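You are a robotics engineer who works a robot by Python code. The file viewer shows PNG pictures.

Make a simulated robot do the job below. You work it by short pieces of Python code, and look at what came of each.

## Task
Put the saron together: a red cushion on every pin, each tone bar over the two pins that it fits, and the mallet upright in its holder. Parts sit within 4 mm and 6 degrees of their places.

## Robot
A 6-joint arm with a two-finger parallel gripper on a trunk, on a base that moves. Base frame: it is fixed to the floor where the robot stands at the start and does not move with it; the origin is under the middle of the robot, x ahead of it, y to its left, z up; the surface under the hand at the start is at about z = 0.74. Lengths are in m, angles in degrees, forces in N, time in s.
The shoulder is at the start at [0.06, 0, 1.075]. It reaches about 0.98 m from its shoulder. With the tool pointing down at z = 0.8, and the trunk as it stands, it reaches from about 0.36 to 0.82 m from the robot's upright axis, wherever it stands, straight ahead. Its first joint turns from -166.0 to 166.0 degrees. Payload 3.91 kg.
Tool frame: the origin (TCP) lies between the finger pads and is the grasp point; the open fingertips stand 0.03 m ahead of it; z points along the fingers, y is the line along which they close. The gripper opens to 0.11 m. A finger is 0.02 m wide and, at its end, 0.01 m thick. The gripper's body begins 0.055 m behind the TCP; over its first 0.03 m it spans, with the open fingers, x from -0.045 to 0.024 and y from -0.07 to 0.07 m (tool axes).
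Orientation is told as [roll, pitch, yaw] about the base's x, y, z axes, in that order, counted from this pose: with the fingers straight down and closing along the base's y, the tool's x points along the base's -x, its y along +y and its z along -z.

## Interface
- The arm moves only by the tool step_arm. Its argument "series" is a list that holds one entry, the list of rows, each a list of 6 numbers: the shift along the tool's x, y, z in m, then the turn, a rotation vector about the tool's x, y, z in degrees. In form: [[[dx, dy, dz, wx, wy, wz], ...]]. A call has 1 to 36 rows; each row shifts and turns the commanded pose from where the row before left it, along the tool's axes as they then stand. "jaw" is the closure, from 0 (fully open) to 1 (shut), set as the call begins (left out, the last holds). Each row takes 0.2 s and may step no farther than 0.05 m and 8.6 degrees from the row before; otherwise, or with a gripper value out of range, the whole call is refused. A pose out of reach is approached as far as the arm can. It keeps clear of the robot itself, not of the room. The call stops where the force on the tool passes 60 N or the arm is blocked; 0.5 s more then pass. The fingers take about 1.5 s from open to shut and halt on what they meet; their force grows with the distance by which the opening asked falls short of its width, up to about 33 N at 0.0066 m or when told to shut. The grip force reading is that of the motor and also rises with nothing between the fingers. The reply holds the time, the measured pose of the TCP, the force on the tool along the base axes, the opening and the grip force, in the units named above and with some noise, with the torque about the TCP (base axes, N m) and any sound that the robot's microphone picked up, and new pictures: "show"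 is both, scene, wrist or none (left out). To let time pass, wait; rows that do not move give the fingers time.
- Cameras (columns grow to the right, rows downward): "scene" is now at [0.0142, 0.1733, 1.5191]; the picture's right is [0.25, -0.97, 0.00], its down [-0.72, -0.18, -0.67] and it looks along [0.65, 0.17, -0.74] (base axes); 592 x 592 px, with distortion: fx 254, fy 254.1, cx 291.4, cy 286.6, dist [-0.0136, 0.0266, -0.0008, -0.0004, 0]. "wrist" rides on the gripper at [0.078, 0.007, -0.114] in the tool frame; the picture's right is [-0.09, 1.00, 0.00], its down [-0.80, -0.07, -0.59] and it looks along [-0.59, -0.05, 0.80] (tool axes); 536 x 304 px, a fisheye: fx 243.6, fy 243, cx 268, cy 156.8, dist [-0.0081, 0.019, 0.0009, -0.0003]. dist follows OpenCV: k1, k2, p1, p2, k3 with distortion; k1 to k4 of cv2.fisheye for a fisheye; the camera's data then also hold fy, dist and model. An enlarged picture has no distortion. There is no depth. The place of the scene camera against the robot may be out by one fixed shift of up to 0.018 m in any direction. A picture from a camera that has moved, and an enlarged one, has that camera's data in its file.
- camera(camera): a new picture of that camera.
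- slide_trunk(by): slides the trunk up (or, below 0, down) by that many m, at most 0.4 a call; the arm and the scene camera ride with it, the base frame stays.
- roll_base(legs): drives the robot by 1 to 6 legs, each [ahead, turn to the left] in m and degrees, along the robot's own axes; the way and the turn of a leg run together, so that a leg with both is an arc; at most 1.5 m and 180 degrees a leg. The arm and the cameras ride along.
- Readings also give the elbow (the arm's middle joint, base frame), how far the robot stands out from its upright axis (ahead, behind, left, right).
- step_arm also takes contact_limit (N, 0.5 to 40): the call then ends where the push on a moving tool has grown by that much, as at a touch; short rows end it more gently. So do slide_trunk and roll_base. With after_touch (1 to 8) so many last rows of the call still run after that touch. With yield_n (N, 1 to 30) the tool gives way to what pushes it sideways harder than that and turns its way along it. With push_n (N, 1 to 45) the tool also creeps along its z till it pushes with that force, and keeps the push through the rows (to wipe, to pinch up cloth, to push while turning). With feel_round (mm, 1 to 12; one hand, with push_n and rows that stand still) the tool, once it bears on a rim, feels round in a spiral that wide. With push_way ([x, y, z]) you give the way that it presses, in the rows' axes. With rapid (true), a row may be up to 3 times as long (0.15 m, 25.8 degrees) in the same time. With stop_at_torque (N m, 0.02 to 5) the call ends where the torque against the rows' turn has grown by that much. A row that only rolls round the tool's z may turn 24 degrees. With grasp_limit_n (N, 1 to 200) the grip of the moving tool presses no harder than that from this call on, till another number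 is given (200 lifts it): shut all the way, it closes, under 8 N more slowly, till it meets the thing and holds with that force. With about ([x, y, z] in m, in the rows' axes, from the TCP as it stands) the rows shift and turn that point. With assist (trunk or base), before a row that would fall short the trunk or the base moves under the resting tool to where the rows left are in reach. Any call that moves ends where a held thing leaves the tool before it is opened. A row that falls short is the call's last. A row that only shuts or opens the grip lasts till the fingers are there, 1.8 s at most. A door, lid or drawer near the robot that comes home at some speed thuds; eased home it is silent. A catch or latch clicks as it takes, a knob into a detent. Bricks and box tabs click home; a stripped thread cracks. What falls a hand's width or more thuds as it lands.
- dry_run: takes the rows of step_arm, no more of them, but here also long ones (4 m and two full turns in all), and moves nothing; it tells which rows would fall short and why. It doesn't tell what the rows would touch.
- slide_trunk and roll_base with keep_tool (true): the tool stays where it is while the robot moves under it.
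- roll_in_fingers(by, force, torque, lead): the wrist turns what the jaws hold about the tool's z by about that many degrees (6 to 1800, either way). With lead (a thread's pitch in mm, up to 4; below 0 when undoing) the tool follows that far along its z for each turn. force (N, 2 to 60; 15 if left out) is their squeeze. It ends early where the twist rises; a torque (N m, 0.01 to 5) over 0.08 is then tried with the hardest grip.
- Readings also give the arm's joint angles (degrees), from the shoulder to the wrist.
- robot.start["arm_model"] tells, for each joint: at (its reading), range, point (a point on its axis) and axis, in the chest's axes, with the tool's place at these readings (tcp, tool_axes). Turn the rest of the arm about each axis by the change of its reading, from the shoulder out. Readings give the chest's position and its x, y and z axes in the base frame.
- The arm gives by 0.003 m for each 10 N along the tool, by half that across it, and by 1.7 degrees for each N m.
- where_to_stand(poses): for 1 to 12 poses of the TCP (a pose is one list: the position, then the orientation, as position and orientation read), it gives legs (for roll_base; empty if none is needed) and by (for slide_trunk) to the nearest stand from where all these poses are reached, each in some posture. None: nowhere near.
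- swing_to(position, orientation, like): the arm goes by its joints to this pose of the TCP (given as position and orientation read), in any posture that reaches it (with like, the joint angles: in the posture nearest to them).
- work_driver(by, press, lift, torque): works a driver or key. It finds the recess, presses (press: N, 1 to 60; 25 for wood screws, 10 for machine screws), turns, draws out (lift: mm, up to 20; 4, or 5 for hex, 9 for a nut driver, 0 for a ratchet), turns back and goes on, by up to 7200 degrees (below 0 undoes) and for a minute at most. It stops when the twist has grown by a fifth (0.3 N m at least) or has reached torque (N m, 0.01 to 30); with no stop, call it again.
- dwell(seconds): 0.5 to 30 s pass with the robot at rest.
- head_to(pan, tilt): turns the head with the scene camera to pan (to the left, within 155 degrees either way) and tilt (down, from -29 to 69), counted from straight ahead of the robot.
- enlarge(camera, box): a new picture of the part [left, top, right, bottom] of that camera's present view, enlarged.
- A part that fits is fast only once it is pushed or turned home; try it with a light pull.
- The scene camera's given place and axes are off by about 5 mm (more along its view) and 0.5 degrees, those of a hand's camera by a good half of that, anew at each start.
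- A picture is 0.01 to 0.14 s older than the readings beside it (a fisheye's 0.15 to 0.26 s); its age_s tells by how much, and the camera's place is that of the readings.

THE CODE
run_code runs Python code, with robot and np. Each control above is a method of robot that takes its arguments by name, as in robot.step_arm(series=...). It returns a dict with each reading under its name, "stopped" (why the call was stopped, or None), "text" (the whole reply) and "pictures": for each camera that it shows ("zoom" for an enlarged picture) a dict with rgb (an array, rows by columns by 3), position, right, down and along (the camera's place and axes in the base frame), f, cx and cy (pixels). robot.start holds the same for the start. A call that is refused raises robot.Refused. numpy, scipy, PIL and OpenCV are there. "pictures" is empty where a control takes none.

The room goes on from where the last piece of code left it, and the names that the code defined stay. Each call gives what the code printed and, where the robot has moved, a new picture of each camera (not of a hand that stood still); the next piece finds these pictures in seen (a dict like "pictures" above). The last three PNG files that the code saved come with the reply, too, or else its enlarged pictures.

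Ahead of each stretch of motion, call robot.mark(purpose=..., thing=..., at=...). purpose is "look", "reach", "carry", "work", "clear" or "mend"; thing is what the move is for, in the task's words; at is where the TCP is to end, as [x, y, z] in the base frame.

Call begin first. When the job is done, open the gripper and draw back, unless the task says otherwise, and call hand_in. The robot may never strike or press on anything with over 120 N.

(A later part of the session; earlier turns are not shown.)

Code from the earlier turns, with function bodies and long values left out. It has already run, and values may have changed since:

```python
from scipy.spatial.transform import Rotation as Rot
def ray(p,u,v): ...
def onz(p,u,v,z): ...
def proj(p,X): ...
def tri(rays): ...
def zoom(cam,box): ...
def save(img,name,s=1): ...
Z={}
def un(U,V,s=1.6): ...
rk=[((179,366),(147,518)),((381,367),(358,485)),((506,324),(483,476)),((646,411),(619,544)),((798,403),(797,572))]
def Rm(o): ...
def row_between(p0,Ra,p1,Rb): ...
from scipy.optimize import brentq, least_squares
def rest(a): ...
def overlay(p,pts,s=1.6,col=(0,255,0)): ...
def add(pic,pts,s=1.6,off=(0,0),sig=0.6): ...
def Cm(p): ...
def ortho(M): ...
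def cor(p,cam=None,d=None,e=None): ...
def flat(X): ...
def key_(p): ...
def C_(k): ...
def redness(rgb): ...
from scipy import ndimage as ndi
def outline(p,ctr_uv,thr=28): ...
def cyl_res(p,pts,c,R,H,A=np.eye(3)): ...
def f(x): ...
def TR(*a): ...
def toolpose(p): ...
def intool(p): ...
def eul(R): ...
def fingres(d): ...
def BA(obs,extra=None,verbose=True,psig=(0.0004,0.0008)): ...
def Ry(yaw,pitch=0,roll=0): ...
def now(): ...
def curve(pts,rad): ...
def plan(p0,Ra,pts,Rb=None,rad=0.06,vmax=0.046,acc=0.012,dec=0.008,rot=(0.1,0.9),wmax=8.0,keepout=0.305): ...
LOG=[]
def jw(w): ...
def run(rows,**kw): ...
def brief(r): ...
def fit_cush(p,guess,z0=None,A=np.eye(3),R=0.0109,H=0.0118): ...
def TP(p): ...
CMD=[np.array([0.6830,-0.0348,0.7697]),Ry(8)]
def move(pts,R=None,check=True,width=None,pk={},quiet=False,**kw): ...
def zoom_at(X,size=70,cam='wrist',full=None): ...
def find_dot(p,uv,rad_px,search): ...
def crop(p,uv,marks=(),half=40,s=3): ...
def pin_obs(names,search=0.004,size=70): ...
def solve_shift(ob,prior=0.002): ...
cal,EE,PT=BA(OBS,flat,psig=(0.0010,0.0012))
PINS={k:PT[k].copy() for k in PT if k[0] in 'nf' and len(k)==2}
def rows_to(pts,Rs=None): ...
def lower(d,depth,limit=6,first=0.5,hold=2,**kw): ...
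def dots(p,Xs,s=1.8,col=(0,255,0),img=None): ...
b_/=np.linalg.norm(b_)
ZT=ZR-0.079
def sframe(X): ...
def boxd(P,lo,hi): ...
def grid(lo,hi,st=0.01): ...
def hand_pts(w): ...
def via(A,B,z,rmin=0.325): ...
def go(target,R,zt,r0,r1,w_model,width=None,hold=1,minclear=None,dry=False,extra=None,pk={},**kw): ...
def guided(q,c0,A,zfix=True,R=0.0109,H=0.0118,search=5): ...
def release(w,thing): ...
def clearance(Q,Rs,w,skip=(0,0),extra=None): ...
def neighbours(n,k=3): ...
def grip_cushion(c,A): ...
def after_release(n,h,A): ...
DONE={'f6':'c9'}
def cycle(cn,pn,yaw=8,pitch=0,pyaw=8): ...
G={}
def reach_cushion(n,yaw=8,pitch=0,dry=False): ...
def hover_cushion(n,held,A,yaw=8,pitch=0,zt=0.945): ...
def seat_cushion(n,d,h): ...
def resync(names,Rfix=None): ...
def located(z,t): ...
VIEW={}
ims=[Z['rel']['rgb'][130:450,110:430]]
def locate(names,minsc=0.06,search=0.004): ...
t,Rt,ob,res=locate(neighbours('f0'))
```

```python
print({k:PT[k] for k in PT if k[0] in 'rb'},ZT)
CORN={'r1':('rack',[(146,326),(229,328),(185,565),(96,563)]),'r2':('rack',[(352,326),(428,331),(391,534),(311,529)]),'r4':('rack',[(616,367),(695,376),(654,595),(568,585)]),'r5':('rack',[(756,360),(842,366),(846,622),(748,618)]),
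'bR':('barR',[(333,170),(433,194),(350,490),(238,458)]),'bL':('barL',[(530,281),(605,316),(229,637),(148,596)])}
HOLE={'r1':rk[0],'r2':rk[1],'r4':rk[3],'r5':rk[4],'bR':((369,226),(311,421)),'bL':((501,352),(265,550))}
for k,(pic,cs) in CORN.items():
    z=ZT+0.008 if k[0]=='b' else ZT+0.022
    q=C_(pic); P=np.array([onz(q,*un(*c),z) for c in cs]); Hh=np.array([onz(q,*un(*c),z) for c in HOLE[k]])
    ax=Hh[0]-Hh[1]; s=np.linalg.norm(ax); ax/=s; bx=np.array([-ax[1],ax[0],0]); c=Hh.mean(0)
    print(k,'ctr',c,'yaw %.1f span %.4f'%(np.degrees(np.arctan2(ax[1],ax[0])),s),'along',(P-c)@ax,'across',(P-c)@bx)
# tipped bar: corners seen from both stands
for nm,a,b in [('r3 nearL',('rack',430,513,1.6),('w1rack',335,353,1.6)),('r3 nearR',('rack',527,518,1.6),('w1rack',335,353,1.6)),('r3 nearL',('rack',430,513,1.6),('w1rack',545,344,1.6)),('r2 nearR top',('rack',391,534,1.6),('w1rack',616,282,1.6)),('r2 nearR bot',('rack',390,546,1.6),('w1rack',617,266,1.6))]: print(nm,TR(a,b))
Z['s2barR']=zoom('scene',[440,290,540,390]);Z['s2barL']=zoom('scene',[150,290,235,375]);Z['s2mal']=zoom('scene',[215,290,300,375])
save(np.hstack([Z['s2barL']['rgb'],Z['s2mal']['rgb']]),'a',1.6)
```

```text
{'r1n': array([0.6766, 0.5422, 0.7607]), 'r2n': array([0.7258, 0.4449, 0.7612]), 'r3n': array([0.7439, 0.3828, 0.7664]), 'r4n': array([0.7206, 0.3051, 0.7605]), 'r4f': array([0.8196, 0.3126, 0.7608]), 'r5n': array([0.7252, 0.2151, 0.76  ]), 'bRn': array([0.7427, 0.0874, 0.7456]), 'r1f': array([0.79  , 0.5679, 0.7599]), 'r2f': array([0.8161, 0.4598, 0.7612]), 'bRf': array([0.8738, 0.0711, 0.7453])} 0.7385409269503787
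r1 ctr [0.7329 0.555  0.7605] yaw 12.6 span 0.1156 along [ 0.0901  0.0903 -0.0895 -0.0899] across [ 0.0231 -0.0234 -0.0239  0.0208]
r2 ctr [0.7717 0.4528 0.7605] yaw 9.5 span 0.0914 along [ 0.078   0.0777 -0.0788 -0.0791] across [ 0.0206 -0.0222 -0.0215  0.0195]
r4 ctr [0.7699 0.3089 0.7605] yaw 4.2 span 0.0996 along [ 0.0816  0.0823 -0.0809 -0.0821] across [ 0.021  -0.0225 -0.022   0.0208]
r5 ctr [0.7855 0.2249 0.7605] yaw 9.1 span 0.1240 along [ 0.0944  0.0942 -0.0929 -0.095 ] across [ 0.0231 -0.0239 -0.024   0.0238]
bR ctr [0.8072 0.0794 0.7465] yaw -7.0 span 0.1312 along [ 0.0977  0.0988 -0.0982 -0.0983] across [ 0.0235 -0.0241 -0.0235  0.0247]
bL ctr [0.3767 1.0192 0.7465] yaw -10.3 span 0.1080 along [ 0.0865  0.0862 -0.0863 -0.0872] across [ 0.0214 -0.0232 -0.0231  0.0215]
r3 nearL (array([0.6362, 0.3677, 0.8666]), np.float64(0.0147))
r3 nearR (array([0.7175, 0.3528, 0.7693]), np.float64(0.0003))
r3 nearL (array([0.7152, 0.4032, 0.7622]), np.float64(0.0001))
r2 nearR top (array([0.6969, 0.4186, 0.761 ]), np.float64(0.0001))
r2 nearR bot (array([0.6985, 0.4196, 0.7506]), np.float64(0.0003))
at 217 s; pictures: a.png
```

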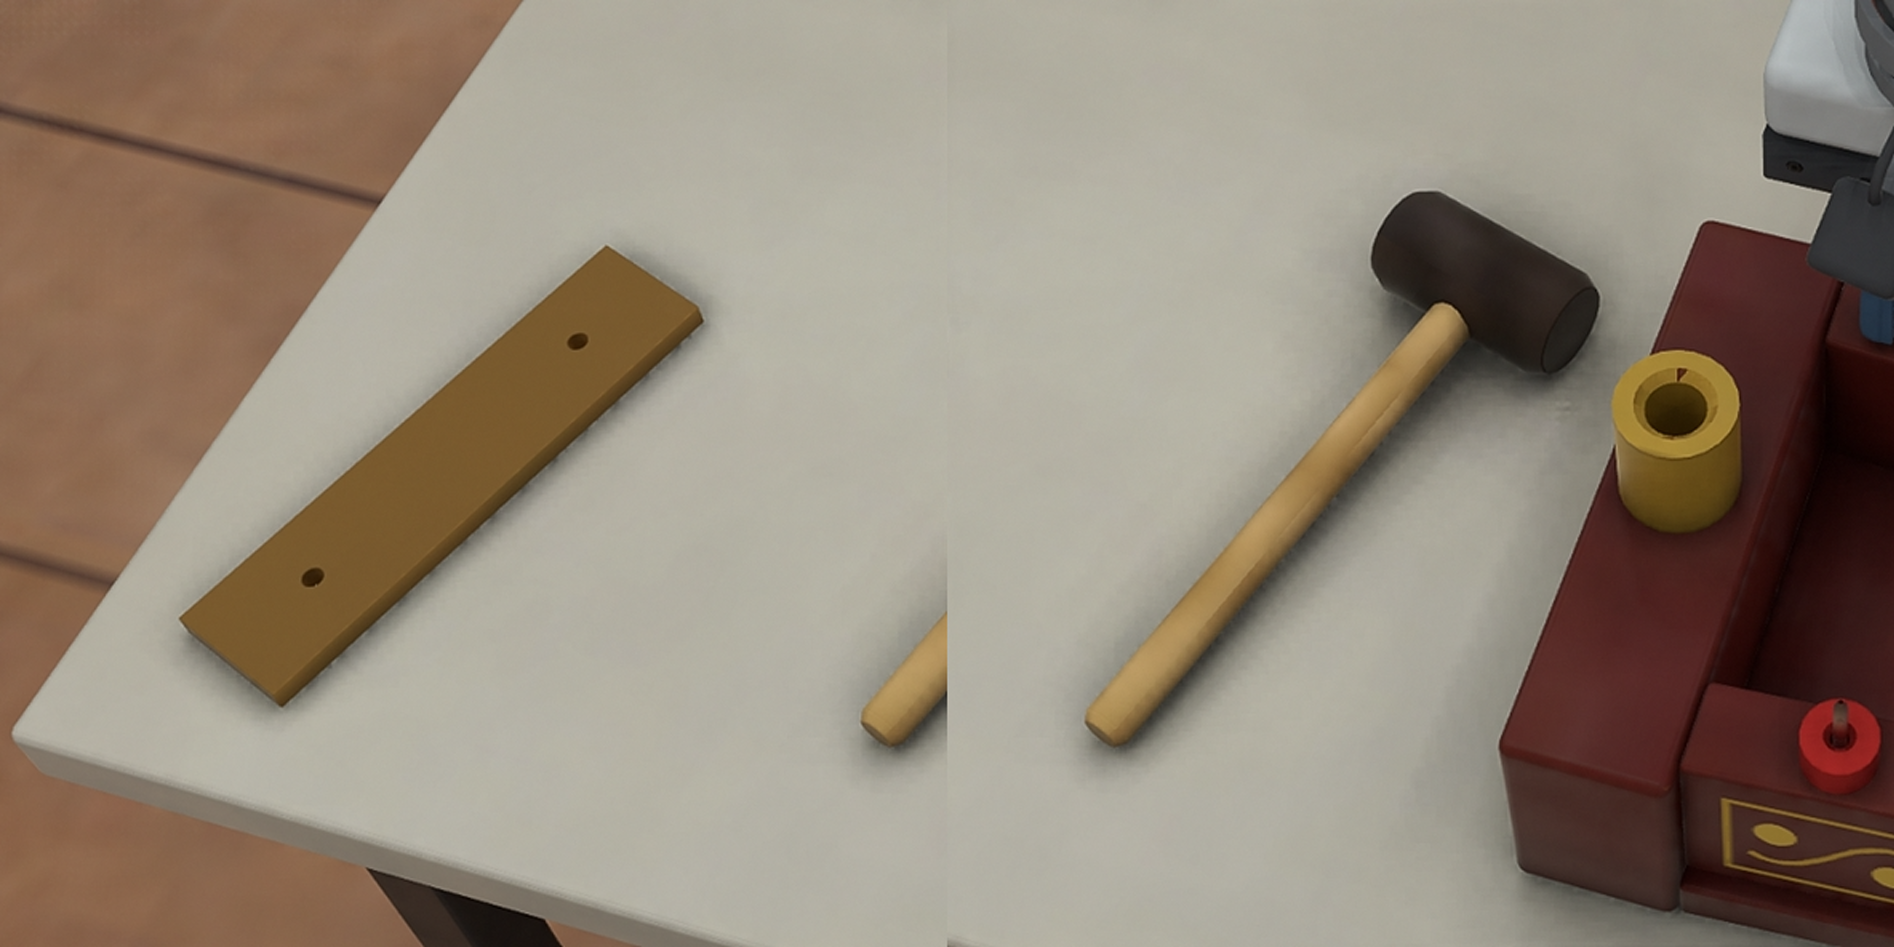

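```python
q=TP(Z['g2'])
def onx(q,u,v,x): o,d=ray(q,u,v); return o+d*(x-o[0])/d[0]
print('finger profile',[onx(q,*un(*p),0.0085)*1e3 for p in [(260,218),(125,280),(105,400),(33,420),(0,520),(537,195),(665,210),(695,358),(757,366),(790,520),(858,740)]])
SPAN=[0.140-0.008*i for i in range(7)]; WID=[0.050-0.008*i/6 for i in range(7)]; TH_=0.008
print('pins span',[round(np.linalg.norm(PINS['n%d'%i]-PINS['f%d'%i]),4) for i in range(7)])
q=cor(Z['s2barL']); q1=C_('barL')
bLf=tri([ray(q,*un(577,341)),ray(q1,*un(501,352))]); bLn=tri([ray(q,*un(312,577)),ray(q1,*un(265,550))]); print(bLf,bLn)
Hh=np.array([onz(q,*un(*c),0.7456) for c in [(577,341),(312,577)]]); print(Hh,np.linalg.norm(Hh[0]-Hh[1]))
BARS={'bL':dict(i=4,c=Hh.mean(0),yaw=np.degrees(np.arctan2(*(Hh[0]-Hh[1])[1::-1])),pitch=0)}
for k,i in [('r1',3),('r2',6),('r4',5),('bR',1)]:
    n,f=PT[k+'n'],PT[k+'f']; BARS[k]=dict(i=i,c=(n+f)/2,yaw=np.degrees(np.arctan2(*(f-n)[1::-1])),pitch=0)
BARS['r5']=dict(i=2,c=np.array([0.7860,0.2249,0.7603]),yaw=9.1,pitch=0)
print(BARS)
resync(neighbours('f0'),Rm([-0.18,0.08,8.1]))
def hover_bar(k,w,h=0.03,dry=False,zt=0.925):
    B=BARS[k]; R=Ry(B['yaw'],B['pitch']); tcp=B['c']-R@[0,0,0.032+h]
    if not dry: robot.mark(purpose='reach',thing='tone bar',at=[float(x) for x in B['c']-R@[0,0,0.0255]])
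    return go(tcp,R,zt,0.04,0.08,w,width=w,hold=3,dry=dry)
hover_bar('bL',0.060)
def bar_pics(): return [TP(zoom('wrist',b)) for b in ([205,0,315,110],[212,85,322,195])]
BP=bar_pics(); save(np.hstack([p['rgb'] for p in BP]),'a')
```

```text
finger profile [array([  8.5   , -11.0884,  31.8534]), array([  8.5   , -20.9301,  23.1052]), array([  8.5   , -20.1685,   5.4415]), array([  8.5   , -24.9387,   3.5145]), array([  8.5   , -25.1554,  -8.4979]), array([ 8.5   , 11.0665, 31.8725]), array([ 8.5   , 20.7734, 27.4344]), array([ 8.5   , 20.6729,  4.8982]), array([ 8.5   , 24.6628,  3.2185]), array([  8.5   ,  24.2577, -14.8868]), array([  8.5   ,  24.8717, -35.0066])]
pins span [np.float64(0.1399), np.float64(0.1318), np.float64(0.1239), np.float64(0.1158), np.float64(0.108), np.float64(0.1), np.float64(0.092)]
(array([0.4284, 1.0073, 0.7486]), [np.float64(0.0003158009240097016), np.float64(0.00031580092400958546)]) (array([0.3225, 1.0267, 0.7486]), [np.float64(0.0002129299469644972), np.float64(0.0002129299469643803)])
[[0.4294 1.0093 0.7456]
 [0.3232 1.0288 0.7456]] 0.10794396910316298
{'bL': {'i': 4, 'c': array([0.3763, 1.0191, 0.7456]), 'yaw': np.float64(-10.405065567361175), 'pitch': 0}, 'r1': {'i': 3, 'c': array([0.7333, 0.5551, 0.7603]), 'yaw': np.float64(12.731826107627576), 'pitch': 0}, 'r2': {'i': 6, 'c': array([0.771 , 0.4524, 0.7612]), 'yaw': np.float64(9.41686784933135), 'pitch': 0}, 'r4': {'i': 5, 'c': array([0.7701, 0.3088, 0.7607]), 'yaw': np.float64(4.317544036177367), 'pitch': 0}, 'bR': {'i': 1, 'c': array([0.8082, 0.0793, 0.7454]), 'yaw': np.float64(-7.0759493393859545), 'pitch': 0}, 'r5': {'i': 2, 'c': array([0.786 , 0.2249, 0.7603]), 'yaw': 9.1, 'pitch': 0}}
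resync [-0.136   0.8772 -1.0471] [-0.18  0.08  8.1 ]
go 20 rows; t 221.1 pos [0.3776, 1.0211, 0.8081] ori [0.3, 0.2, -10.6] F [-0.7, -0.2, -0.2] w 0.0602 gf 0.1 stop None read-cmd [1.3 2.  0.5] clear {'box': 14.9}
at 221 s; pictures: scene, wrist, a.png
```

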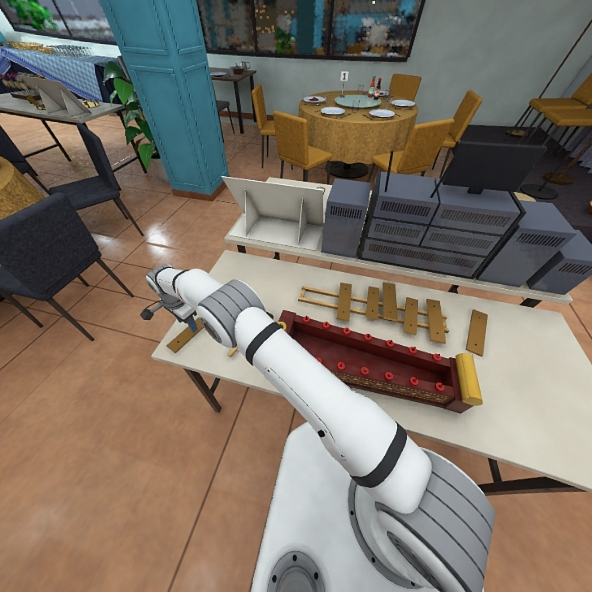

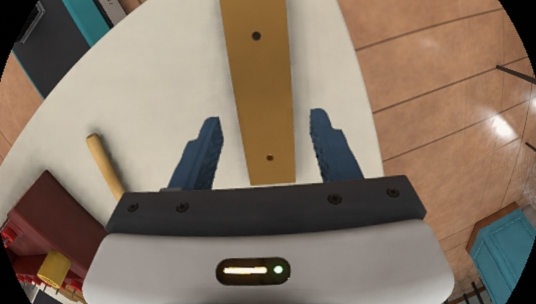

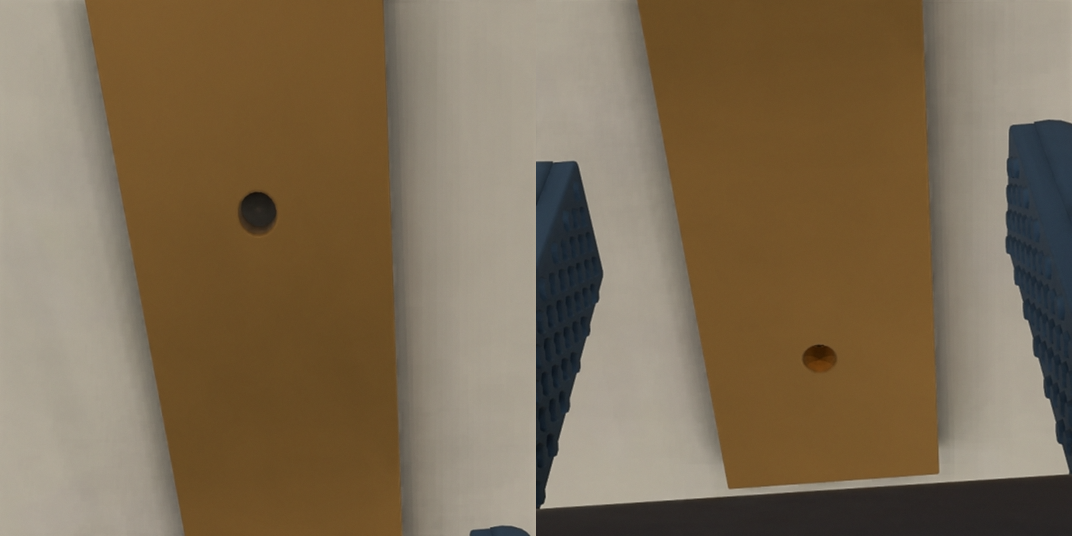

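```python
RH=0.0032
def bar_model(i,W=None,rh=None,far=True):
    W=W or WID[i]; rh=rh or RH; s=SPAN[i]; L=s+0.064; P=[];N=[];K=[]
    xs=np.arange(-L/2+0.004,L/2-0.004,0.002)
    for sg in(1,-1):
        for x in xs: P.append([x,sg*W/2,0]);N.append([0,sg,0]);K.append(0)
    for sg in ([1,-1] if far else [1]):
        for t in np.radians(np.arange(0,360,10)): P.append([sg*s/2+rh*np.cos(t),rh*np.sin(t),0]);N.append([-np.cos(t),-np.sin(t),0]);K.append(1 if sg>0 else 2)
    return np.array(P,float),np.array(N,float),np.array(K)
def bar_R(x): return Rot.from_rotvec(x[3:6]).as_matrix()
def fit_bar(pics,i,x0,W=None,free=(),prior=(0.02,0.02,0.02,0.004,0.05,0.1),searches=(25,8,3),show=False):
    W=W or WID[i]; x=np.r_[x0,W,RH]; imgs=[ndi.gaussian_filter(p['rgb'].astype(float),(0.8,0.8,0)) for p in pics]
    for it,sr in enumerate(searches):
        P,N,K=bar_model(i,x[6],x[7]); R=bar_R(x); meas=[]
        for q,a in zip(pics,imgs):
            X=P@R.T+x[:3]; uv=proj(q,X); tg=proj(q,(P+np.cross([0,0,1],N)*1e-4)@R.T+x[:3])-uv; n=np.c_[tg[:,1],-tg[:,0]]; n/=np.linalg.norm(n,axis=1)[:,None]
            n*=np.sign((n*(proj(q,(P+N*1e-4)@R.T+x[:3])-uv)).sum(1))[:,None]
            s=np.arange(-sr-3,sr+3.01,.25); PP=uv[:,None]+n[:,None]*s[None,:,None]
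            ok=((PP>1)&(PP<a.shape[0]-2)).all((1,2))
            val=np.stack([ndi.map_coordinates(a[...,k],[PP[...,1],PP[...,0]],order=1,mode='nearest') for k in range(3)],-1)
            bar=(val[...,0]>1.15*val[...,1])&(val[...,0]<1.7*val[...,1])&(val[...,1]>1.45*val[...,2])&(val[...,0]>50)
            blue=val[...,2]>val[...,0]+4
            dv=np.linalg.norm(np.gradient(val,axis=1),axis=2)*np.roll(bar,10,1); dv[:,:12]=0; dv[:,-12:]=0
            k=dv.argmax(1); w=np.clip(dv-0.5*dv.max(1,keepdims=True),0,None)*(np.abs(s[None]-s[k][:,None])<2); off=(w*s).sum(1)/(w.sum(1)+1e-9)
            idx=np.arange(len(k)); ok&=(dv.max(1)>0.6)&~blue[idx,np.minimum(k+10,len(s)-1)]
            meas.append((q,np.where(ok)[0],(uv+n*off[:,None])[ok],n[ok]))
        fi=[0,1,2,3,4,5]+[{'W':6,'rh':7}[f] for f in free]
        def F(y,split=False):
            xx=x.copy(); xx[fi]=y; P,_,_=bar_model(i,xx[6],xx[7]); X=P@bar_R(xx).T+xx[:3]
            r=[((np.atleast_2d(proj(q,X[ix]))-pts)*n).sum(1) if len(ix) else np.zeros(0) for q,ix,pts,n in meas]
            return r if split else np.r_[np.concatenate(r),(xx[:6]-x0)/np.array(prior)*0.5]
        so=least_squares(F,x[fi],x_scale=0.001,loss='soft_l1' if it==0 else 'cauchy',f_scale=[2,1,0.5][min(it,2)]); x[fi]=so.x
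    rs=np.concatenate(F(so.x,True)); kk=np.concatenate([K[m[1]] for m in meas])
    info={nm:(int((np.abs(rs[kk==j])<1).sum()),int((kk==j).sum())) for j,nm in enumerate(['edge','near','far'])}; info['med']=round(float(np.median(np.abs(rs))),2)
    if show:
        P,_,_=bar_model(i,x[6],x[7]); save(np.hstack([dots(q,(P@bar_R(x).T+x[:3])[::3],s=1) for q in pics]),show)
    return x,info
def pb(x): return 'xyz %s rot %s W %.2f rh %.2f'%(np.round(x[:3]*1e3,2),np.round(np.degrees(x[3:6]),2),x[6]*1e3,x[7]*1e3)
x,info=fit_bar(BP,4,np.array([0,0,0.062,0,0,0]),free=('W','rh'),show='a'); print(pb(x),info)
t,Rt=now(); print(t+Rt@x[:3],eul(Rt@bar_R(x)))
```

```text
xyz [ 1.21 -1.31 63.3 ] rot [-0.15 -0.25 -0.26] W 45.02 rh 3.31 {'edge': (186, 186), 'near': (35, 36), 'far': (36, 36), 'med': 0.11}
[0.3752 1.0193 0.7461] [  0.3137  -0.0349 -10.3073]
at 221 s; pictures: a.png
```

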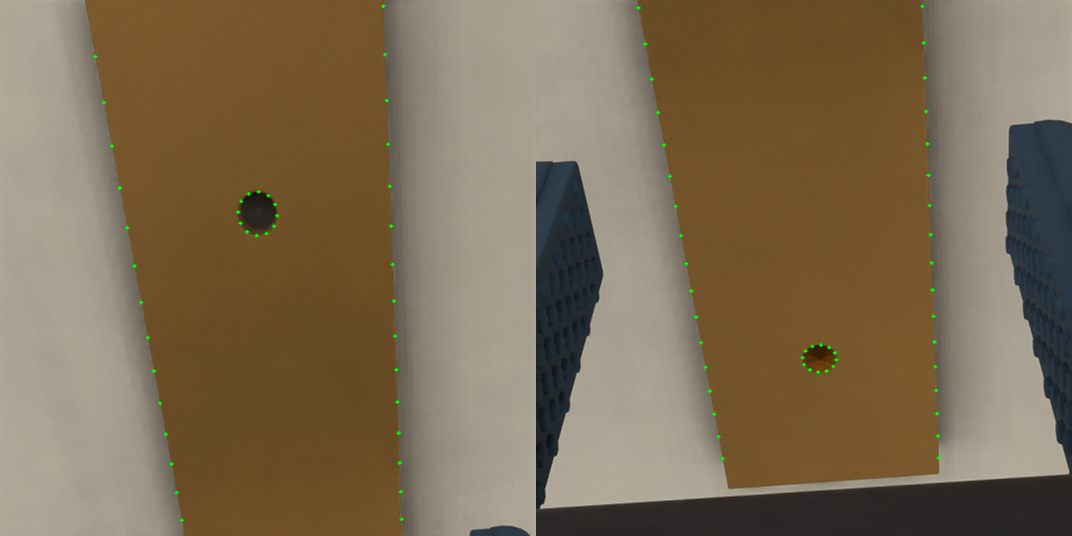

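```python
def thick(q,top,bot,z):
    X=onz(q,*un(*top),z); return least_squares(lambda h:proj(q,X-[0,0,h[0]])-un(*bot),[0.008]).x[0]
print('thickness',thick(cor(Z['s2barL']),(699,305),(704,320),0.7456),thick(C_('barR'),(238,458),(236,470),0.7456),thick(C_('barR'),(350,490),(347,503),0.7456),thick(C_('w1rack'),(616,282),(617,266),0.761),thick(C_('w1rack'),(33,213),(40,196),0.761))
RH=0.0033; WID[4]=x[6]
def down_to_bar(x,top_z=0.0258,xc=-0.001,yc=0.0):
    Rb=CMD[1]@Rot.from_rotvec([0,x[4],x[5]]).as_matrix()
    tgt=CMD[0]+CMD[1]@x[:3]-Rb@[xc,yc,top_z]
    p0=CMD[0].copy(); Ra=CMD[1]; rv=Rot.from_matrix(Ra.T@Rb).as_rotvec(); dz=Ra[:,2]*((tgt-p0)@Ra[:,2]); lat=tgt-p0-dz
    fs=[0.22,0.5,0.75,0.92,1.0]; pts=[p0+dz*f+lat*min(1,f/0.5) for f in fs]; Rs=[Ra@Rot.from_rotvec(rv*min(1,f/0.5)).as_matrix() for f in fs]
    rows,pp,RR=rows_to(pts+[pts[-1]]*2,Rs+[Rs[-1]]*2); r=run(rows); CMD[0],CMD[1]=pp,RR
    print('down',brief(r),r.get('mean force')); return r
def grip_bar(i):
    r=run([[0]*6],jaw=1.0,grasp_limit_n=200); print('grip',brief(r))
    if abs(r['width']-WID[i]+0.0018)>0.0025: raise RuntimeError('grip width')
r=down_to_bar(x)
BP=bar_pics(); x1,info=fit_bar(BP,4,np.array([-0.001,0,0.0258,0,0,0]),show='a'); print(pb(x1),info)
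```

```text
thickness 0.008605776970709314 0.007799602508499277 0.008461463766509553 0.007296014143285155 0.008041550282280215
down t 222.6 pos [0.3743, 1.0199, 0.7713] ori [0.1, -0.2, -10.4] F [0.9, -0.5, -0.3] w 0.0602 gf 0.0 stop None [0.09, -0.15, 0.18]
xyz [-0.42 -0.47 25.19] rot [-0.47  0.23 -0.23] W 45.02 rh 3.30 {'edge': (150, 150), 'near': (35, 36), 'far': (11, 13), 'med': 0.11}
at 223 s; pictures: scene, wrist, a.png
```

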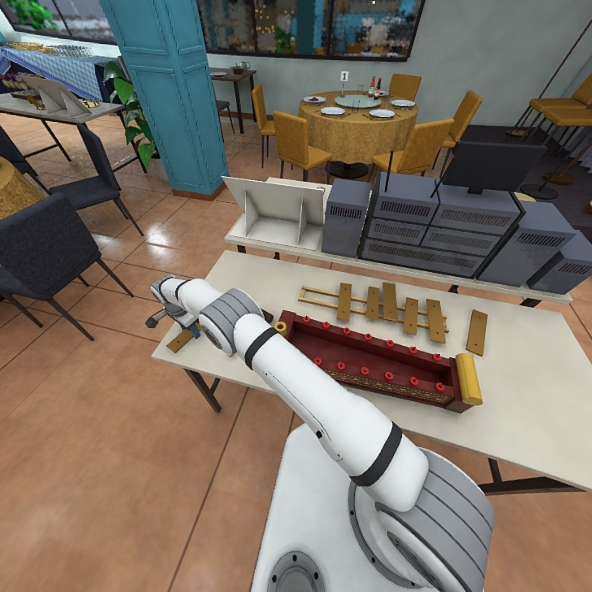

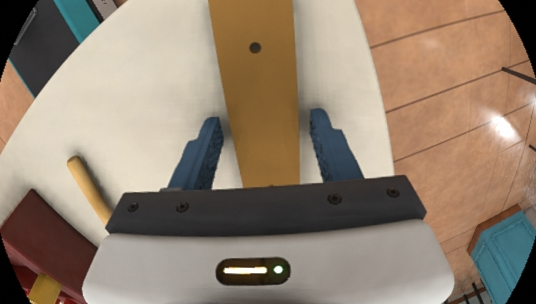

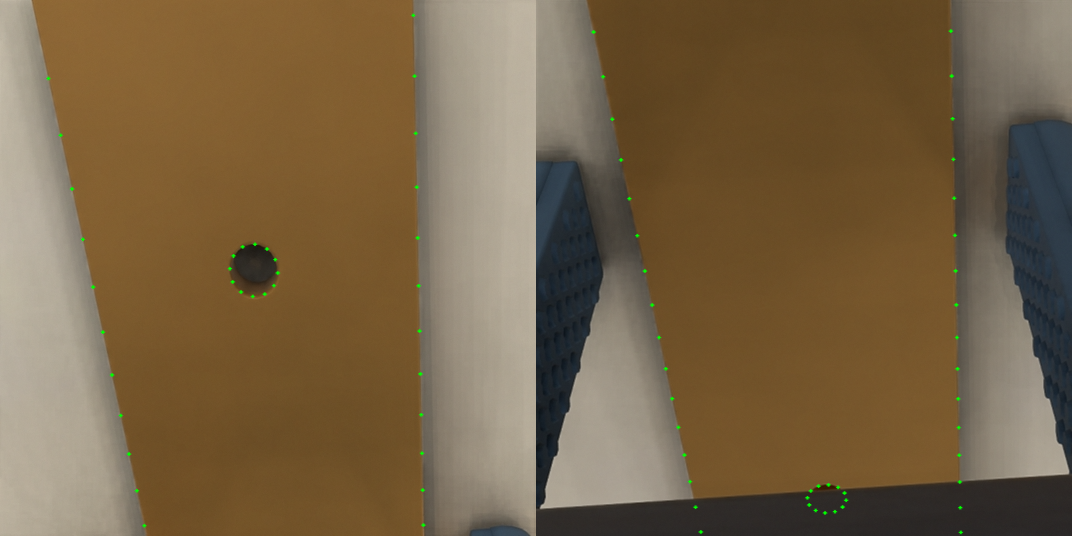

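```python
def bar_pts(i,x):
    L=SPAN[i]+0.064; return grid([-L/2,-WID[i]/2,0],[L/2,WID[i]/2,0.008],0.012)@bar_R(x).T+x[:3]
def pair(i):
    n,f=PINS['n%d'%i],PINS['f%d'%i]; return (n+f)/2,np.degrees(np.arctan2(*(f-n)[1::-1]))
def solve_pose(ob,rs=0.0015):
    t0,R0_=toolpose(ob[0]['z'])
    def f(x):
        Rd=Rot.from_rotvec(x[3:]).as_matrix(); out=[]
        for o in ob:
            X=t0+Rd.T@(PINS[o['n']]-t0-x[:3]); out.append((proj(o['q'],X)-o['uv'])*((X-o['q']['position'])@o['q']['along'])/o['q']['f']/0.00015)
        return np.concatenate(out+[x[:3]/0.003,x[3:]/rs])
    s=least_squares(f,np.zeros(6),x_scale=0.001,loss='cauchy',f_scale=2)
    return t0+s.x[:3],Rot.from_rotvec(s.x[3:]).as_matrix()@R0_,np.round(s.fun[:-6].reshape(-1,2)*0.15,2),s.x
def locate6(i):
    names=[r_+str(j) for j in range(7) for r_ in 'nf' if 0<abs(j-i)<=(3 if r_=='n' else 3)]
    ob=[o for o in pin_obs(names,0.0035) if o['sc']>0.08]
    t,Rt,res,e=solve_pose(ob); keep=np.abs(res).max(1)<0.5
    ob2=[o for o,k in zip(ob,keep) if k]; t,Rt,res,e=solve_pose(ob2)
    print('  pins used',[o['n'] for o in ob2],'dropped',[o['n'] for o,k in zip(ob,keep) if not k],'maxres',np.abs(res).max(),'corr',np.round(e[:3]*1e3,1),np.round(np.degrees(e[3:]),2))
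    return t,Rt,ob2
def bar_err(i,x,t,Rt):
    Rw=Rt@bar_R(x); c=t+Rt@x[:3]
    hn,hf=[c+Rw@[sg*SPAN[i]/2,0,0.008] for sg in(1,-1)]
    return hn-PINS['n%d'%i],hf-PINS['f%d'%i],Rw
def carry_bar(i,x,zt=0.93):
    c,yaw=pair(i); Rw=Ry(yaw); R=Rw@bar_R(np.r_[0,0,0,0,x[4],x[5]]).T
    tcp=c+[0,0,0.016]-R@x[:3]
    robot.mark(purpose='carry',thing='tone bar',at=[float(v) for v in tcp-[0,0,0.026]])
    r=go(tcp,R,zt,0.06,0.03,WID[i],hold=3,extra=bar_pts(i,x),pk=dict(acc=0.008,vmax=0.04)); print('  mean F',r.get('mean force'),r['ft_torque'])
    BP=bar_pics(); x2,info=fit_bar(BP,i,x[:6],show='a'); print('  in hand',pb(x2),info)
    t,Rt,ob=locate6(i); en,ef,Rw=bar_err(i,x2,t,Rt); print('  near hole - pin',en*1e3,'far hole - pin',ef*1e3,'bar ori',eul(Rw))
    return x2,t,Rt,ob,info
grip_bar(4)
BP=bar_pics(); x1,info=fit_bar(BP,4,x1[:6]); print(pb(x1),info)
x2,t,Rt,ob,info=carry_bar(4,x1)
save(np.hstack([crop(o['z'],o['uv'],[(o['uv'],(0,255,0))],half=25) for o in ob]),'b')
```

```text
grip t 224.3 pos [0.3744, 1.02, 0.7711] ori [0.0, -0.2, -10.4] F [-0.7, 0.1, -0.1] w 0.045 gf 32.9 stop None
xyz [-0.5  -0.2  25.23] rot [-0.5   0.24 -0.07] W 45.02 rh 3.30 {'edge': (131, 131), 'near': (35, 36), 'far': (11, 13), 'med': 0.1}
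go 29 rows; t 230.2 pos [0.5115, 0.3656, 0.8902] ori [0.3, -0.5, 8.1] F [0.3, -0.8, -5.4] w 0.045 gf 33.3 stop None read-cmd [-2.1  2.5  1.5] clear {'table': 6.0, 'pins': 8.0}
  mean F [-0.23, -0.12, -6.53] [-0.02, 0.02, -0.02]
  in hand xyz [-0.54 -0.18 25.18] rot [-0.35  0.31 -0.07] W 45.02 rh 3.30 {'edge': (131, 133), 'near': (31, 36), 'far': (11, 13), 'med': 0.09}
  pins used ['n1', 'f1', 'n2', 'f2', 'n3', 'f3', 'n5', 'n6', 'f6'] dropped [] maxres 0.18 corr [ 0.9 -1.4  0.4] [ 0.02  0.08 -0.05]
  near hole - pin [-1.9282  0.7689  9.6416] far hole - pin [-1.8761  0.2538  9.8435] bar ori [ 0.6635 -0.0647  8.1329]
at 230 s; pictures: scene, wrist, a.png, b.png
```

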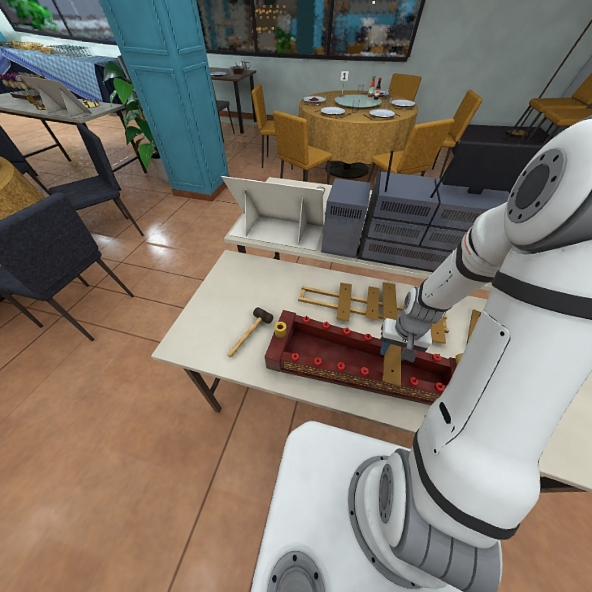

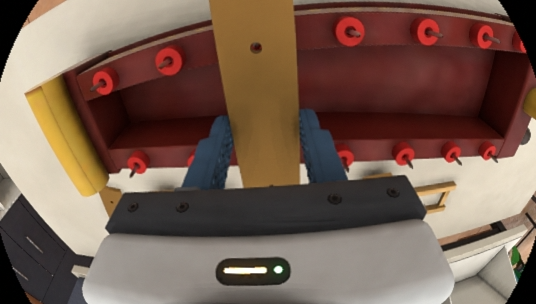

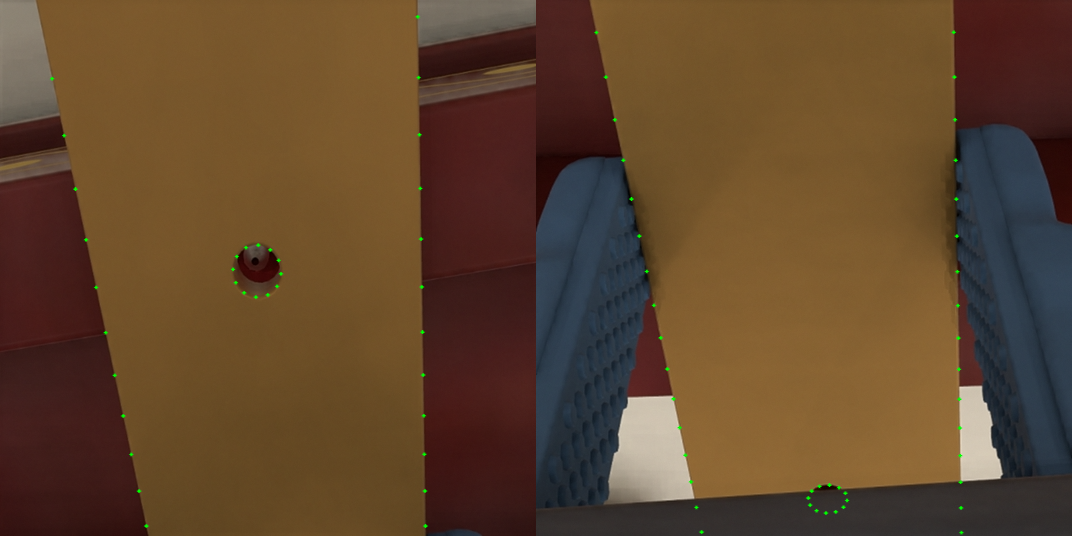

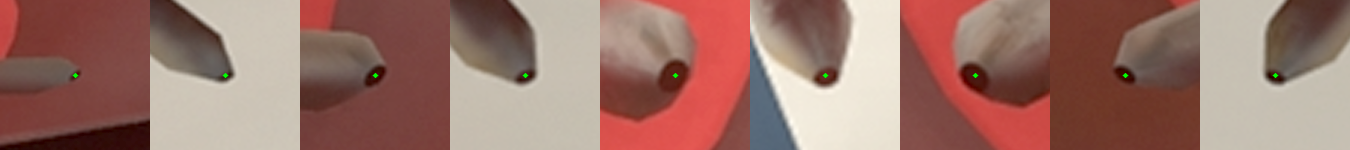

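```python
def seat_bar(i,x,t,Rt,limit=10,bias=np.zeros(3)):
    en,ef,Rw=bar_err(i,x,t,Rt); d=-(en+ef)/2+bias
    dyaw=pair(i)[1]-eul(Rw)[2]; dp=-eul(Rw)[1] if abs(eul(Rw)[1])>0.4 else 0
    rv=np.radians(dyaw)*np.array([0,0,1.])+np.radians(dp)*b_
    gap=-d[2]; tot=gap+0.0182; p0=CMD[0].copy(); Ra=CMD[1]; piv=Ra@x[:3]
    steps=[0.002,0.0045]+list(np.linspace(0.0045,tot,int(np.ceil((tot-0.0045)/0.004))+1)[1:]); pts=[];Rs=[]
    for s_ in steps:
        a=min(1,s_/0.0045); Rd=Rot.from_rotvec(rv*a).as_matrix(); pts.append(p0+[d[0]*a,d[1]*a,-s_]+piv-Rd@piv); Rs.append(Rd@Ra)
    rows,pp,RR=rows_to(pts+[pts[-1]]*3,Rs+[Rs[-1]]*3); r=run(rows,contact_limit=limit); CMD[0],CMD[1]=pp,RR
    print('seat',brief(r),r.get('mean force'),r['ft_torque'])
    if r['stopped']: r2=robot.dwell(seconds=0.5); print('  dwell',brief(r2))
    BP=bar_pics(); x2,info=fit_bar(BP,i,x[:6]); print('  in hand',pb(x2),info)
    t2,Rt2,ob=locate6(i); en,ef,Rw=bar_err(i,x2,t2,Rt2); print('  near hole - pin',en*1e3,'far hole - pin',ef*1e3,'bar ori',eul(Rw))
    if r['stopped']: CMD[0][2]=p0[2]+t2[2]-t[2]
    Z['bseat']=BP
    return r,max(en[2],ef[2])<-0.0162 and np.abs(np.r_[en[:2],ef[:2]]).max()<0.002
r,ok=seat_bar(4,x2,t,Rt); print(ok); save(np.hstack([p['rgb'] for p in Z['bseat']]),'a')
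```

```text
seat t 232.7 pos [0.5137, 0.3654, 0.8641] ori [0.3, -0.3, 8.6] F [0.1, 0.2, -1.8] w 0.045 gf 32.9 stop None [1.16, 0.44, -1.69] [-0.01, -0.05, -0.04]
  in hand xyz [-0.58 -0.18 25.21] rot [-0.34  0.37 -0.07] W 45.02 rh 3.30 {'edge': (132, 132), 'near': (22, 36), 'far': (11, 13), 'med': 0.13}
  pins used ['n1', 'f1', 'n2', 'f2', 'n3', 'n5', 'n6', 'f6'] dropped [] maxres 0.23 corr [ 1.2 -0.9  0.6] [ 0.06  0.03 -0.06]
  near hole - pin [  1.0602  -0.0658 -17.2264] far hole - pin [  0.9998   0.1866 -17.2966] bar ori [0.6153 0.0797 8.5444]
True
at 233 s; pictures: scene, wrist, a.png
```

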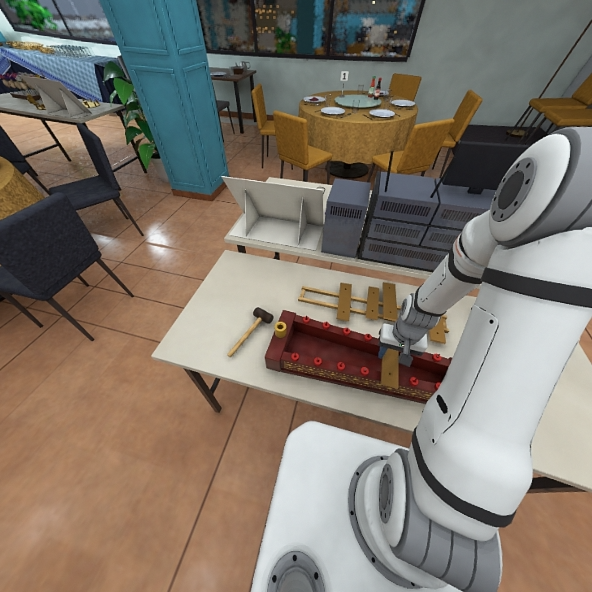

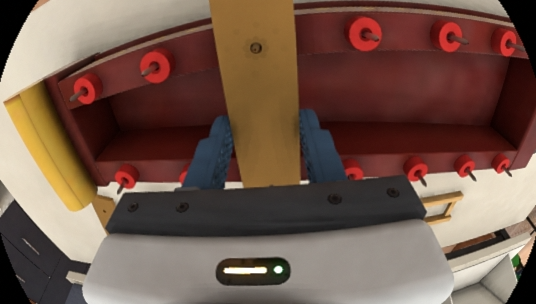

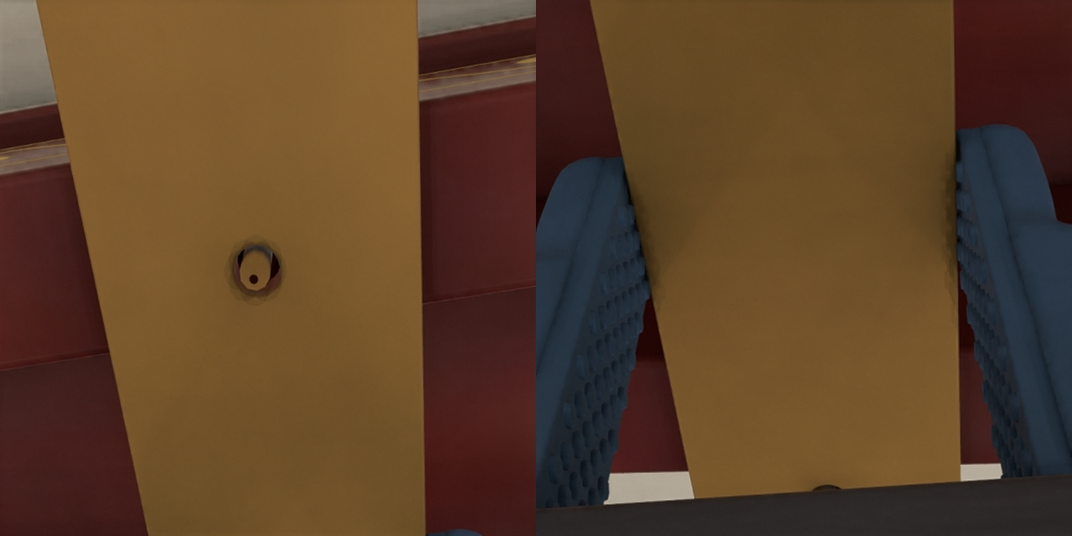

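```python
WID=[0.051-0.0015*i for i in range(7)]
def release_bar(i,w):
    release(w,'tone bar')
    BP=bar_pics(); x,info=fit_bar(BP,i,np.array([-0.001,0,0.026,0,0,0])); t,Rt,ob=locate6(i); en,ef,Rw=bar_err(i,x,t,Rt)
    print('  released: near',en*1e3,'far',ef*1e3,'ori',eul(Rw),info)
    o=np.mean([r['orientation'] for r in LOG[-2:]],0); Rn=Rm(0.5*(o+eul(Rt))); print('  resync',(CMD[0]-t)*1e3,eul(CMD[1]),eul(Rn))
    CMD[0]=0.5*(CMD[0]+t); CMD[1]=CMD[1]@Rot.from_rotvec(0.5*Rot.from_matrix(CMD[1].T@Rn).as_rotvec()).as_matrix()
def look_bar(k,w):
    i=BARS[k]['i']; hover_bar(k,w); BP=bar_pics()
    x,info=fit_bar(BP,i,np.array([0,0,0.062,0,0,0]),free=('W',),show='a'); t,Rt=now()
    print(k,pb(x),info,'world',t+Rt@x[:3],eul(Rt@bar_R(x))); return x,info
release_bar(4,0.058)
x,info=look_bar('r1',0.058)
```

```text
open t 233.5 pos [0.5131, 0.3637, 0.8618] ori [0.3, -0.3, 8.6] F [-0.4, -0.5, 0.0] w 0.0577 gf 0.1 stop None
  pins used ['f1', 'n2', 'f2', 'n3', 'n5', 'n6', 'f6'] dropped [] maxres 0.19 corr [ 1.4 -1.6 -0.4] [-0.06  0.05 -0.06]
  released: near [  1.0191  -0.0333 -17.2339] far [  0.9604   0.2077 -17.2617] ori [0.2321 0.0572 8.5383] {'edge': (150, 150), 'near': (19, 36), 'far': (5, 11), 'med': 0.14}
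  resync [ 0.6942 -0.4292 -1.2832] [ 0.0002 -0.2374  8.6072] [ 0.2757 -0.2822  8.5417]
go 17 rows; t 237.0 pos [0.7336, 0.5555, 0.8235] ori [0.2, 0.2, 12.4] F [-0.4, 0.9, 0.0] w 0.0577 gf 0.1 stop None read-cmd [0.3 0.4 1.2] clear {}
r1 xyz [-0.61  1.26 63.31] rot [ 0.01 -0.19 -0.54] W 46.26 rh 3.30 {'edge': (190, 194), 'near': (25, 36), 'far': (36, 36), 'med': 0.12} world [0.7334 0.5559 0.7604] [ 0.0667  0.0618 12.8464]
at 237 s; pictures: scene, wrist, a.png
```

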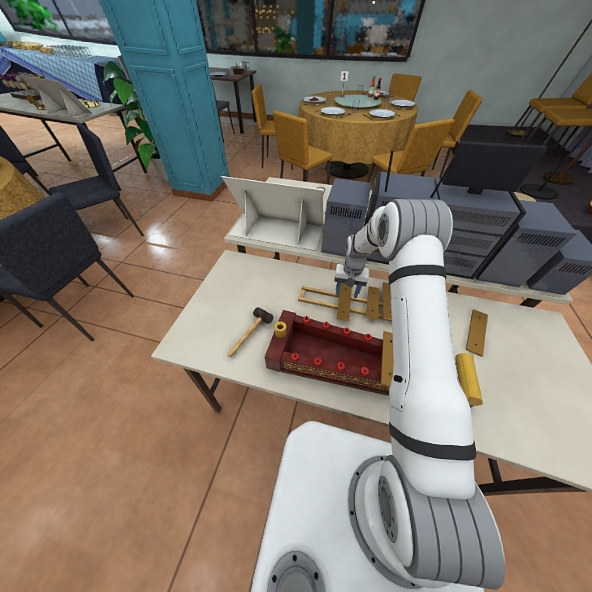

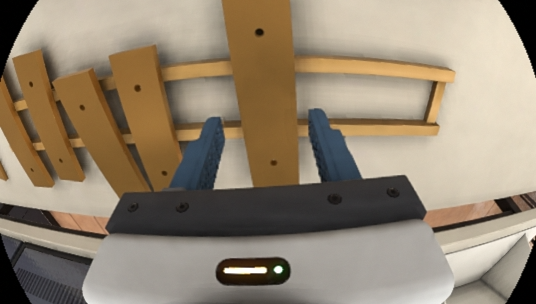

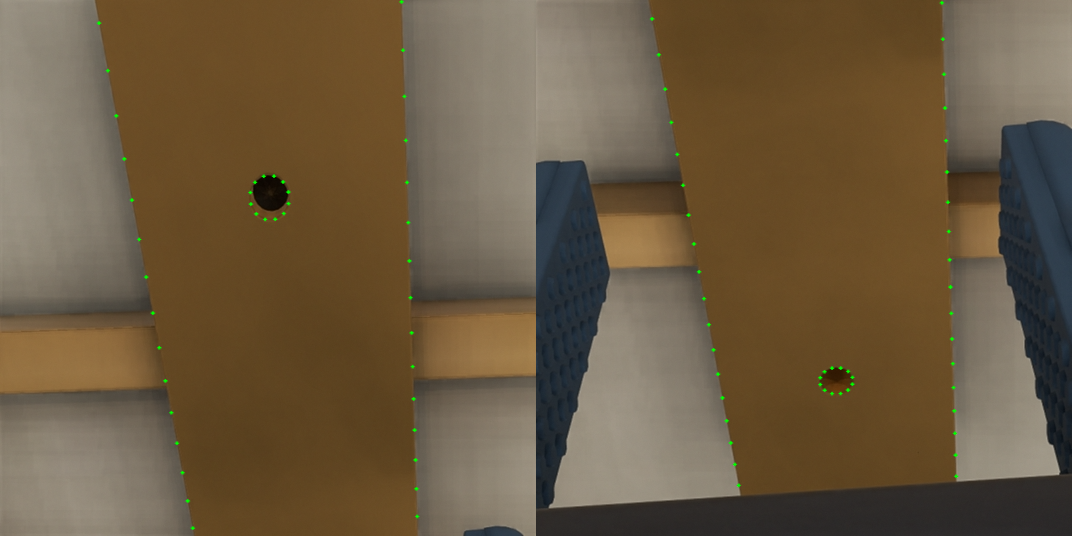

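```python
def bar_model(i,W=None,rh=None,far=True):
    W=W or WID[i]; rh=rh or RH; s=SPAN[i]; L=s+0.064; P=[];N=[];K=[]
    xs=np.arange(-L/2+0.004,L/2-0.004,0.002)
    for sg in(1,-1):
        for x in xs: P.append([x,sg*W/2,0]);N.append([0,sg,0]);K.append(0)
    for sg in ([1,-1] if far else [1]):
        for t in np.radians(np.arange(-105,106,6) if sg>0 else np.arange(0,360,10)): P.append([sg*s/2+rh*np.cos(t),rh*np.sin(t),0]);N.append([-np.cos(t),-np.sin(t),0]);K.append(1 if sg>0 else 2)
    return np.array(P,float),np.array(N,float),np.array(K)
src=None
def seat_bar(i,x,t,Rt,limit=10,bias=np.array([-0.0005,0,0])):
    en,ef,Rw=bar_err(i,x,t,Rt); d=-(en+ef)/2+bias
    dyaw=pair(i)[1]-eul(Rw)[2]; dp=-eul(Rw)[1] if abs(eul(Rw)[1])>0.4 else 0
    rv=np.radians(dyaw)*np.array([0,0,1.])+np.radians(dp)*b_
    gap=-d[2]; tot=gap+0.0178; p0=CMD[0].copy(); Ra=CMD[1]; piv=Ra@x[:3]
    steps=[0.002,0.0045]+list(np.linspace(0.0045,tot,int(np.ceil((tot-0.0045)/0.004))+1)[1:]); pts=[];Rs=[]
    for s_ in steps:
        a=min(1,s_/0.0045); Rd=Rot.from_rotvec(rv*a).as_matrix(); pts.append(p0+[d[0]*a,d[1]*a,-s_]+piv-Rd@piv); Rs.append(Rd@Ra)
    rows,pp,RR=rows_to(pts+[pts[-1]]*3,Rs+[Rs[-1]]*3); r=run(rows,contact_limit=limit); CMD[0],CMD[1]=pp,RR
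    print('seat',brief(r),r.get('mean force'),r['ft_torque'])
    if r['stopped']: r2=robot.dwell(seconds=0.5); print('  dwell',brief(r2))
    BP=bar_pics(); x2,info=fit_bar(BP,i,x[:6]); print('  in hand',pb(x2),info)
    t2,Rt2,ob=locate6(i); en,ef,Rw=bar_err(i,x2,t2,Rt2); print('  near hole - pin',en*1e3,'far hole - pin',ef*1e3,'bar ori',eul(Rw))
    if r['stopped']: CMD[0][2]=p0[2]+t2[2]-t[2]
    Z['bseat']=BP
    return r,max(en[2],ef[2])<-0.0158 and np.abs(np.r_[en[:2],ef[:2]]).max()<0.002
def take_and_seat(k,x,top_z,yc=0.0,xc=-0.001):
    i=BARS[k]['i']; WID[i]=x[6]
    r=down_to_bar(x,top_z,xc,yc)
    if np.linalg.norm(r['mean force'])>4: raise RuntimeError('touch on the way down')
    grip_bar(i)
    BP=bar_pics(); x1,info=fit_bar(BP,i,np.array([xc,0,top_z,0,0,0]),show='a'); print('  gripped',pb(x1),info)
    if info['near'][0]<24 or info['med']>0.3: raise RuntimeError('bar fit')
    x2,t,Rt,ob,info=carry_bar(i,x1); G.update(x2=x2,t=t,Rt=Rt)
    en,ef,Rw=bar_err(i,x2,t,Rt)
    if info['near'][0]<22 or info['med']>0.3 or len(ob)<4 or np.abs(np.r_[en[:2],ef[:2]]).max()>0.005 or min(en[2],ef[2])<0.005: raise RuntimeError('hover check')
    r,ok=seat_bar(i,x2,t,Rt); save(np.hstack([p['rgb'] for p in Z['bseat']]),'a')
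    if not ok: raise RuntimeError('seat check')
take_and_seat('r1',x,0.0225)
```

```text
down t 238.7 pos [0.7314, 0.5573, 0.7819] ori [0.2, -0.3, 13.0] F [-0.2, 0.2, 0.8] w 0.0577 gf 0.1 stop None [0.04, 0.06, -0.35]
grip t 239.9 pos [0.7317, 0.5581, 0.7816] ori [-0.1, -0.5, 12.9] F [0.1, 0.2, 0.0] w 0.046 gf 33.0 stop None
  gripped xyz [-1.15 -0.16 21.6 ] rot [-0.03  0.23  0.02] W 46.26 rh 3.30 {'edge': (127, 135), 'near': (26, 36), 'far': (0, 0), 'med': 0.21}
go 19 rows; t 243.8 pos [0.5028, 0.432, 0.8854] ori [-0.2, -0.1, 8.4] F [-0.6, 0.3, -6.7] w 0.046 gf 32.6 stop None read-cmd [-0.3  2.1  0.3] clear {'pins': 8.0}
  mean F [-0.27, 0.03, -6.31] [-0.03, 0.0, 0.0]
  in hand xyz [-1.   -0.24 21.38] rot [-1.17  0.27  0.02] W 46.26 rh 3.30 {'edge': (129, 129), 'near': (22, 36), 'far': (0, 0), 'med': 0.1}
  pins used ['n0', 'f0', 'n1', 'f1', 'n2', 'n4', 'n5', 'f5', 'n6', 'f6'] dropped [] maxres 0.21 corr [ 0.9 -0.6  0.9] [ 0.09  0.05 -0.03]
  near hole - pin [-0.7154  1.0158  8.4636] far hole - pin [-0.5819  1.1647  8.2685] bar ori [0.9884 0.0739 8.4638]
seat t 246.6 pos [0.5039, 0.4302, 0.8591] ori [-0.1, -0.3, 8.0] F [1.2, 0.6, -1.6] w 0.046 gf 32.5 stop None [-0.08, -0.14, -5.42] [0.0, 0.15, -0.01]
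  in hand xyz [-0.73 -0.33 20.9 ] rot [-3.06  0.19  0.02] W 46.26 rh 3.30 {'edge': (126, 126), 'near': (20, 36), 'far': (0, 0), 'med': 0.08}
  pins used ['f0', 'n1', 'f1', 'n2', 'n4', 'n5', 'n6', 'f6'] dropped ['f4'] maxres 0.16 corr [ 1.4 -1.7 -0.2] [-0.04  0.07 -0.06]
  near hole - pin [  0.0908   0.0963 -16.8025] far hole - pin [  0.3651  -0.7293 -16.7549] bar ori [ 2.8849 -0.046   7.9775]
at 247 s; pictures: scene, wrist, a.png
```

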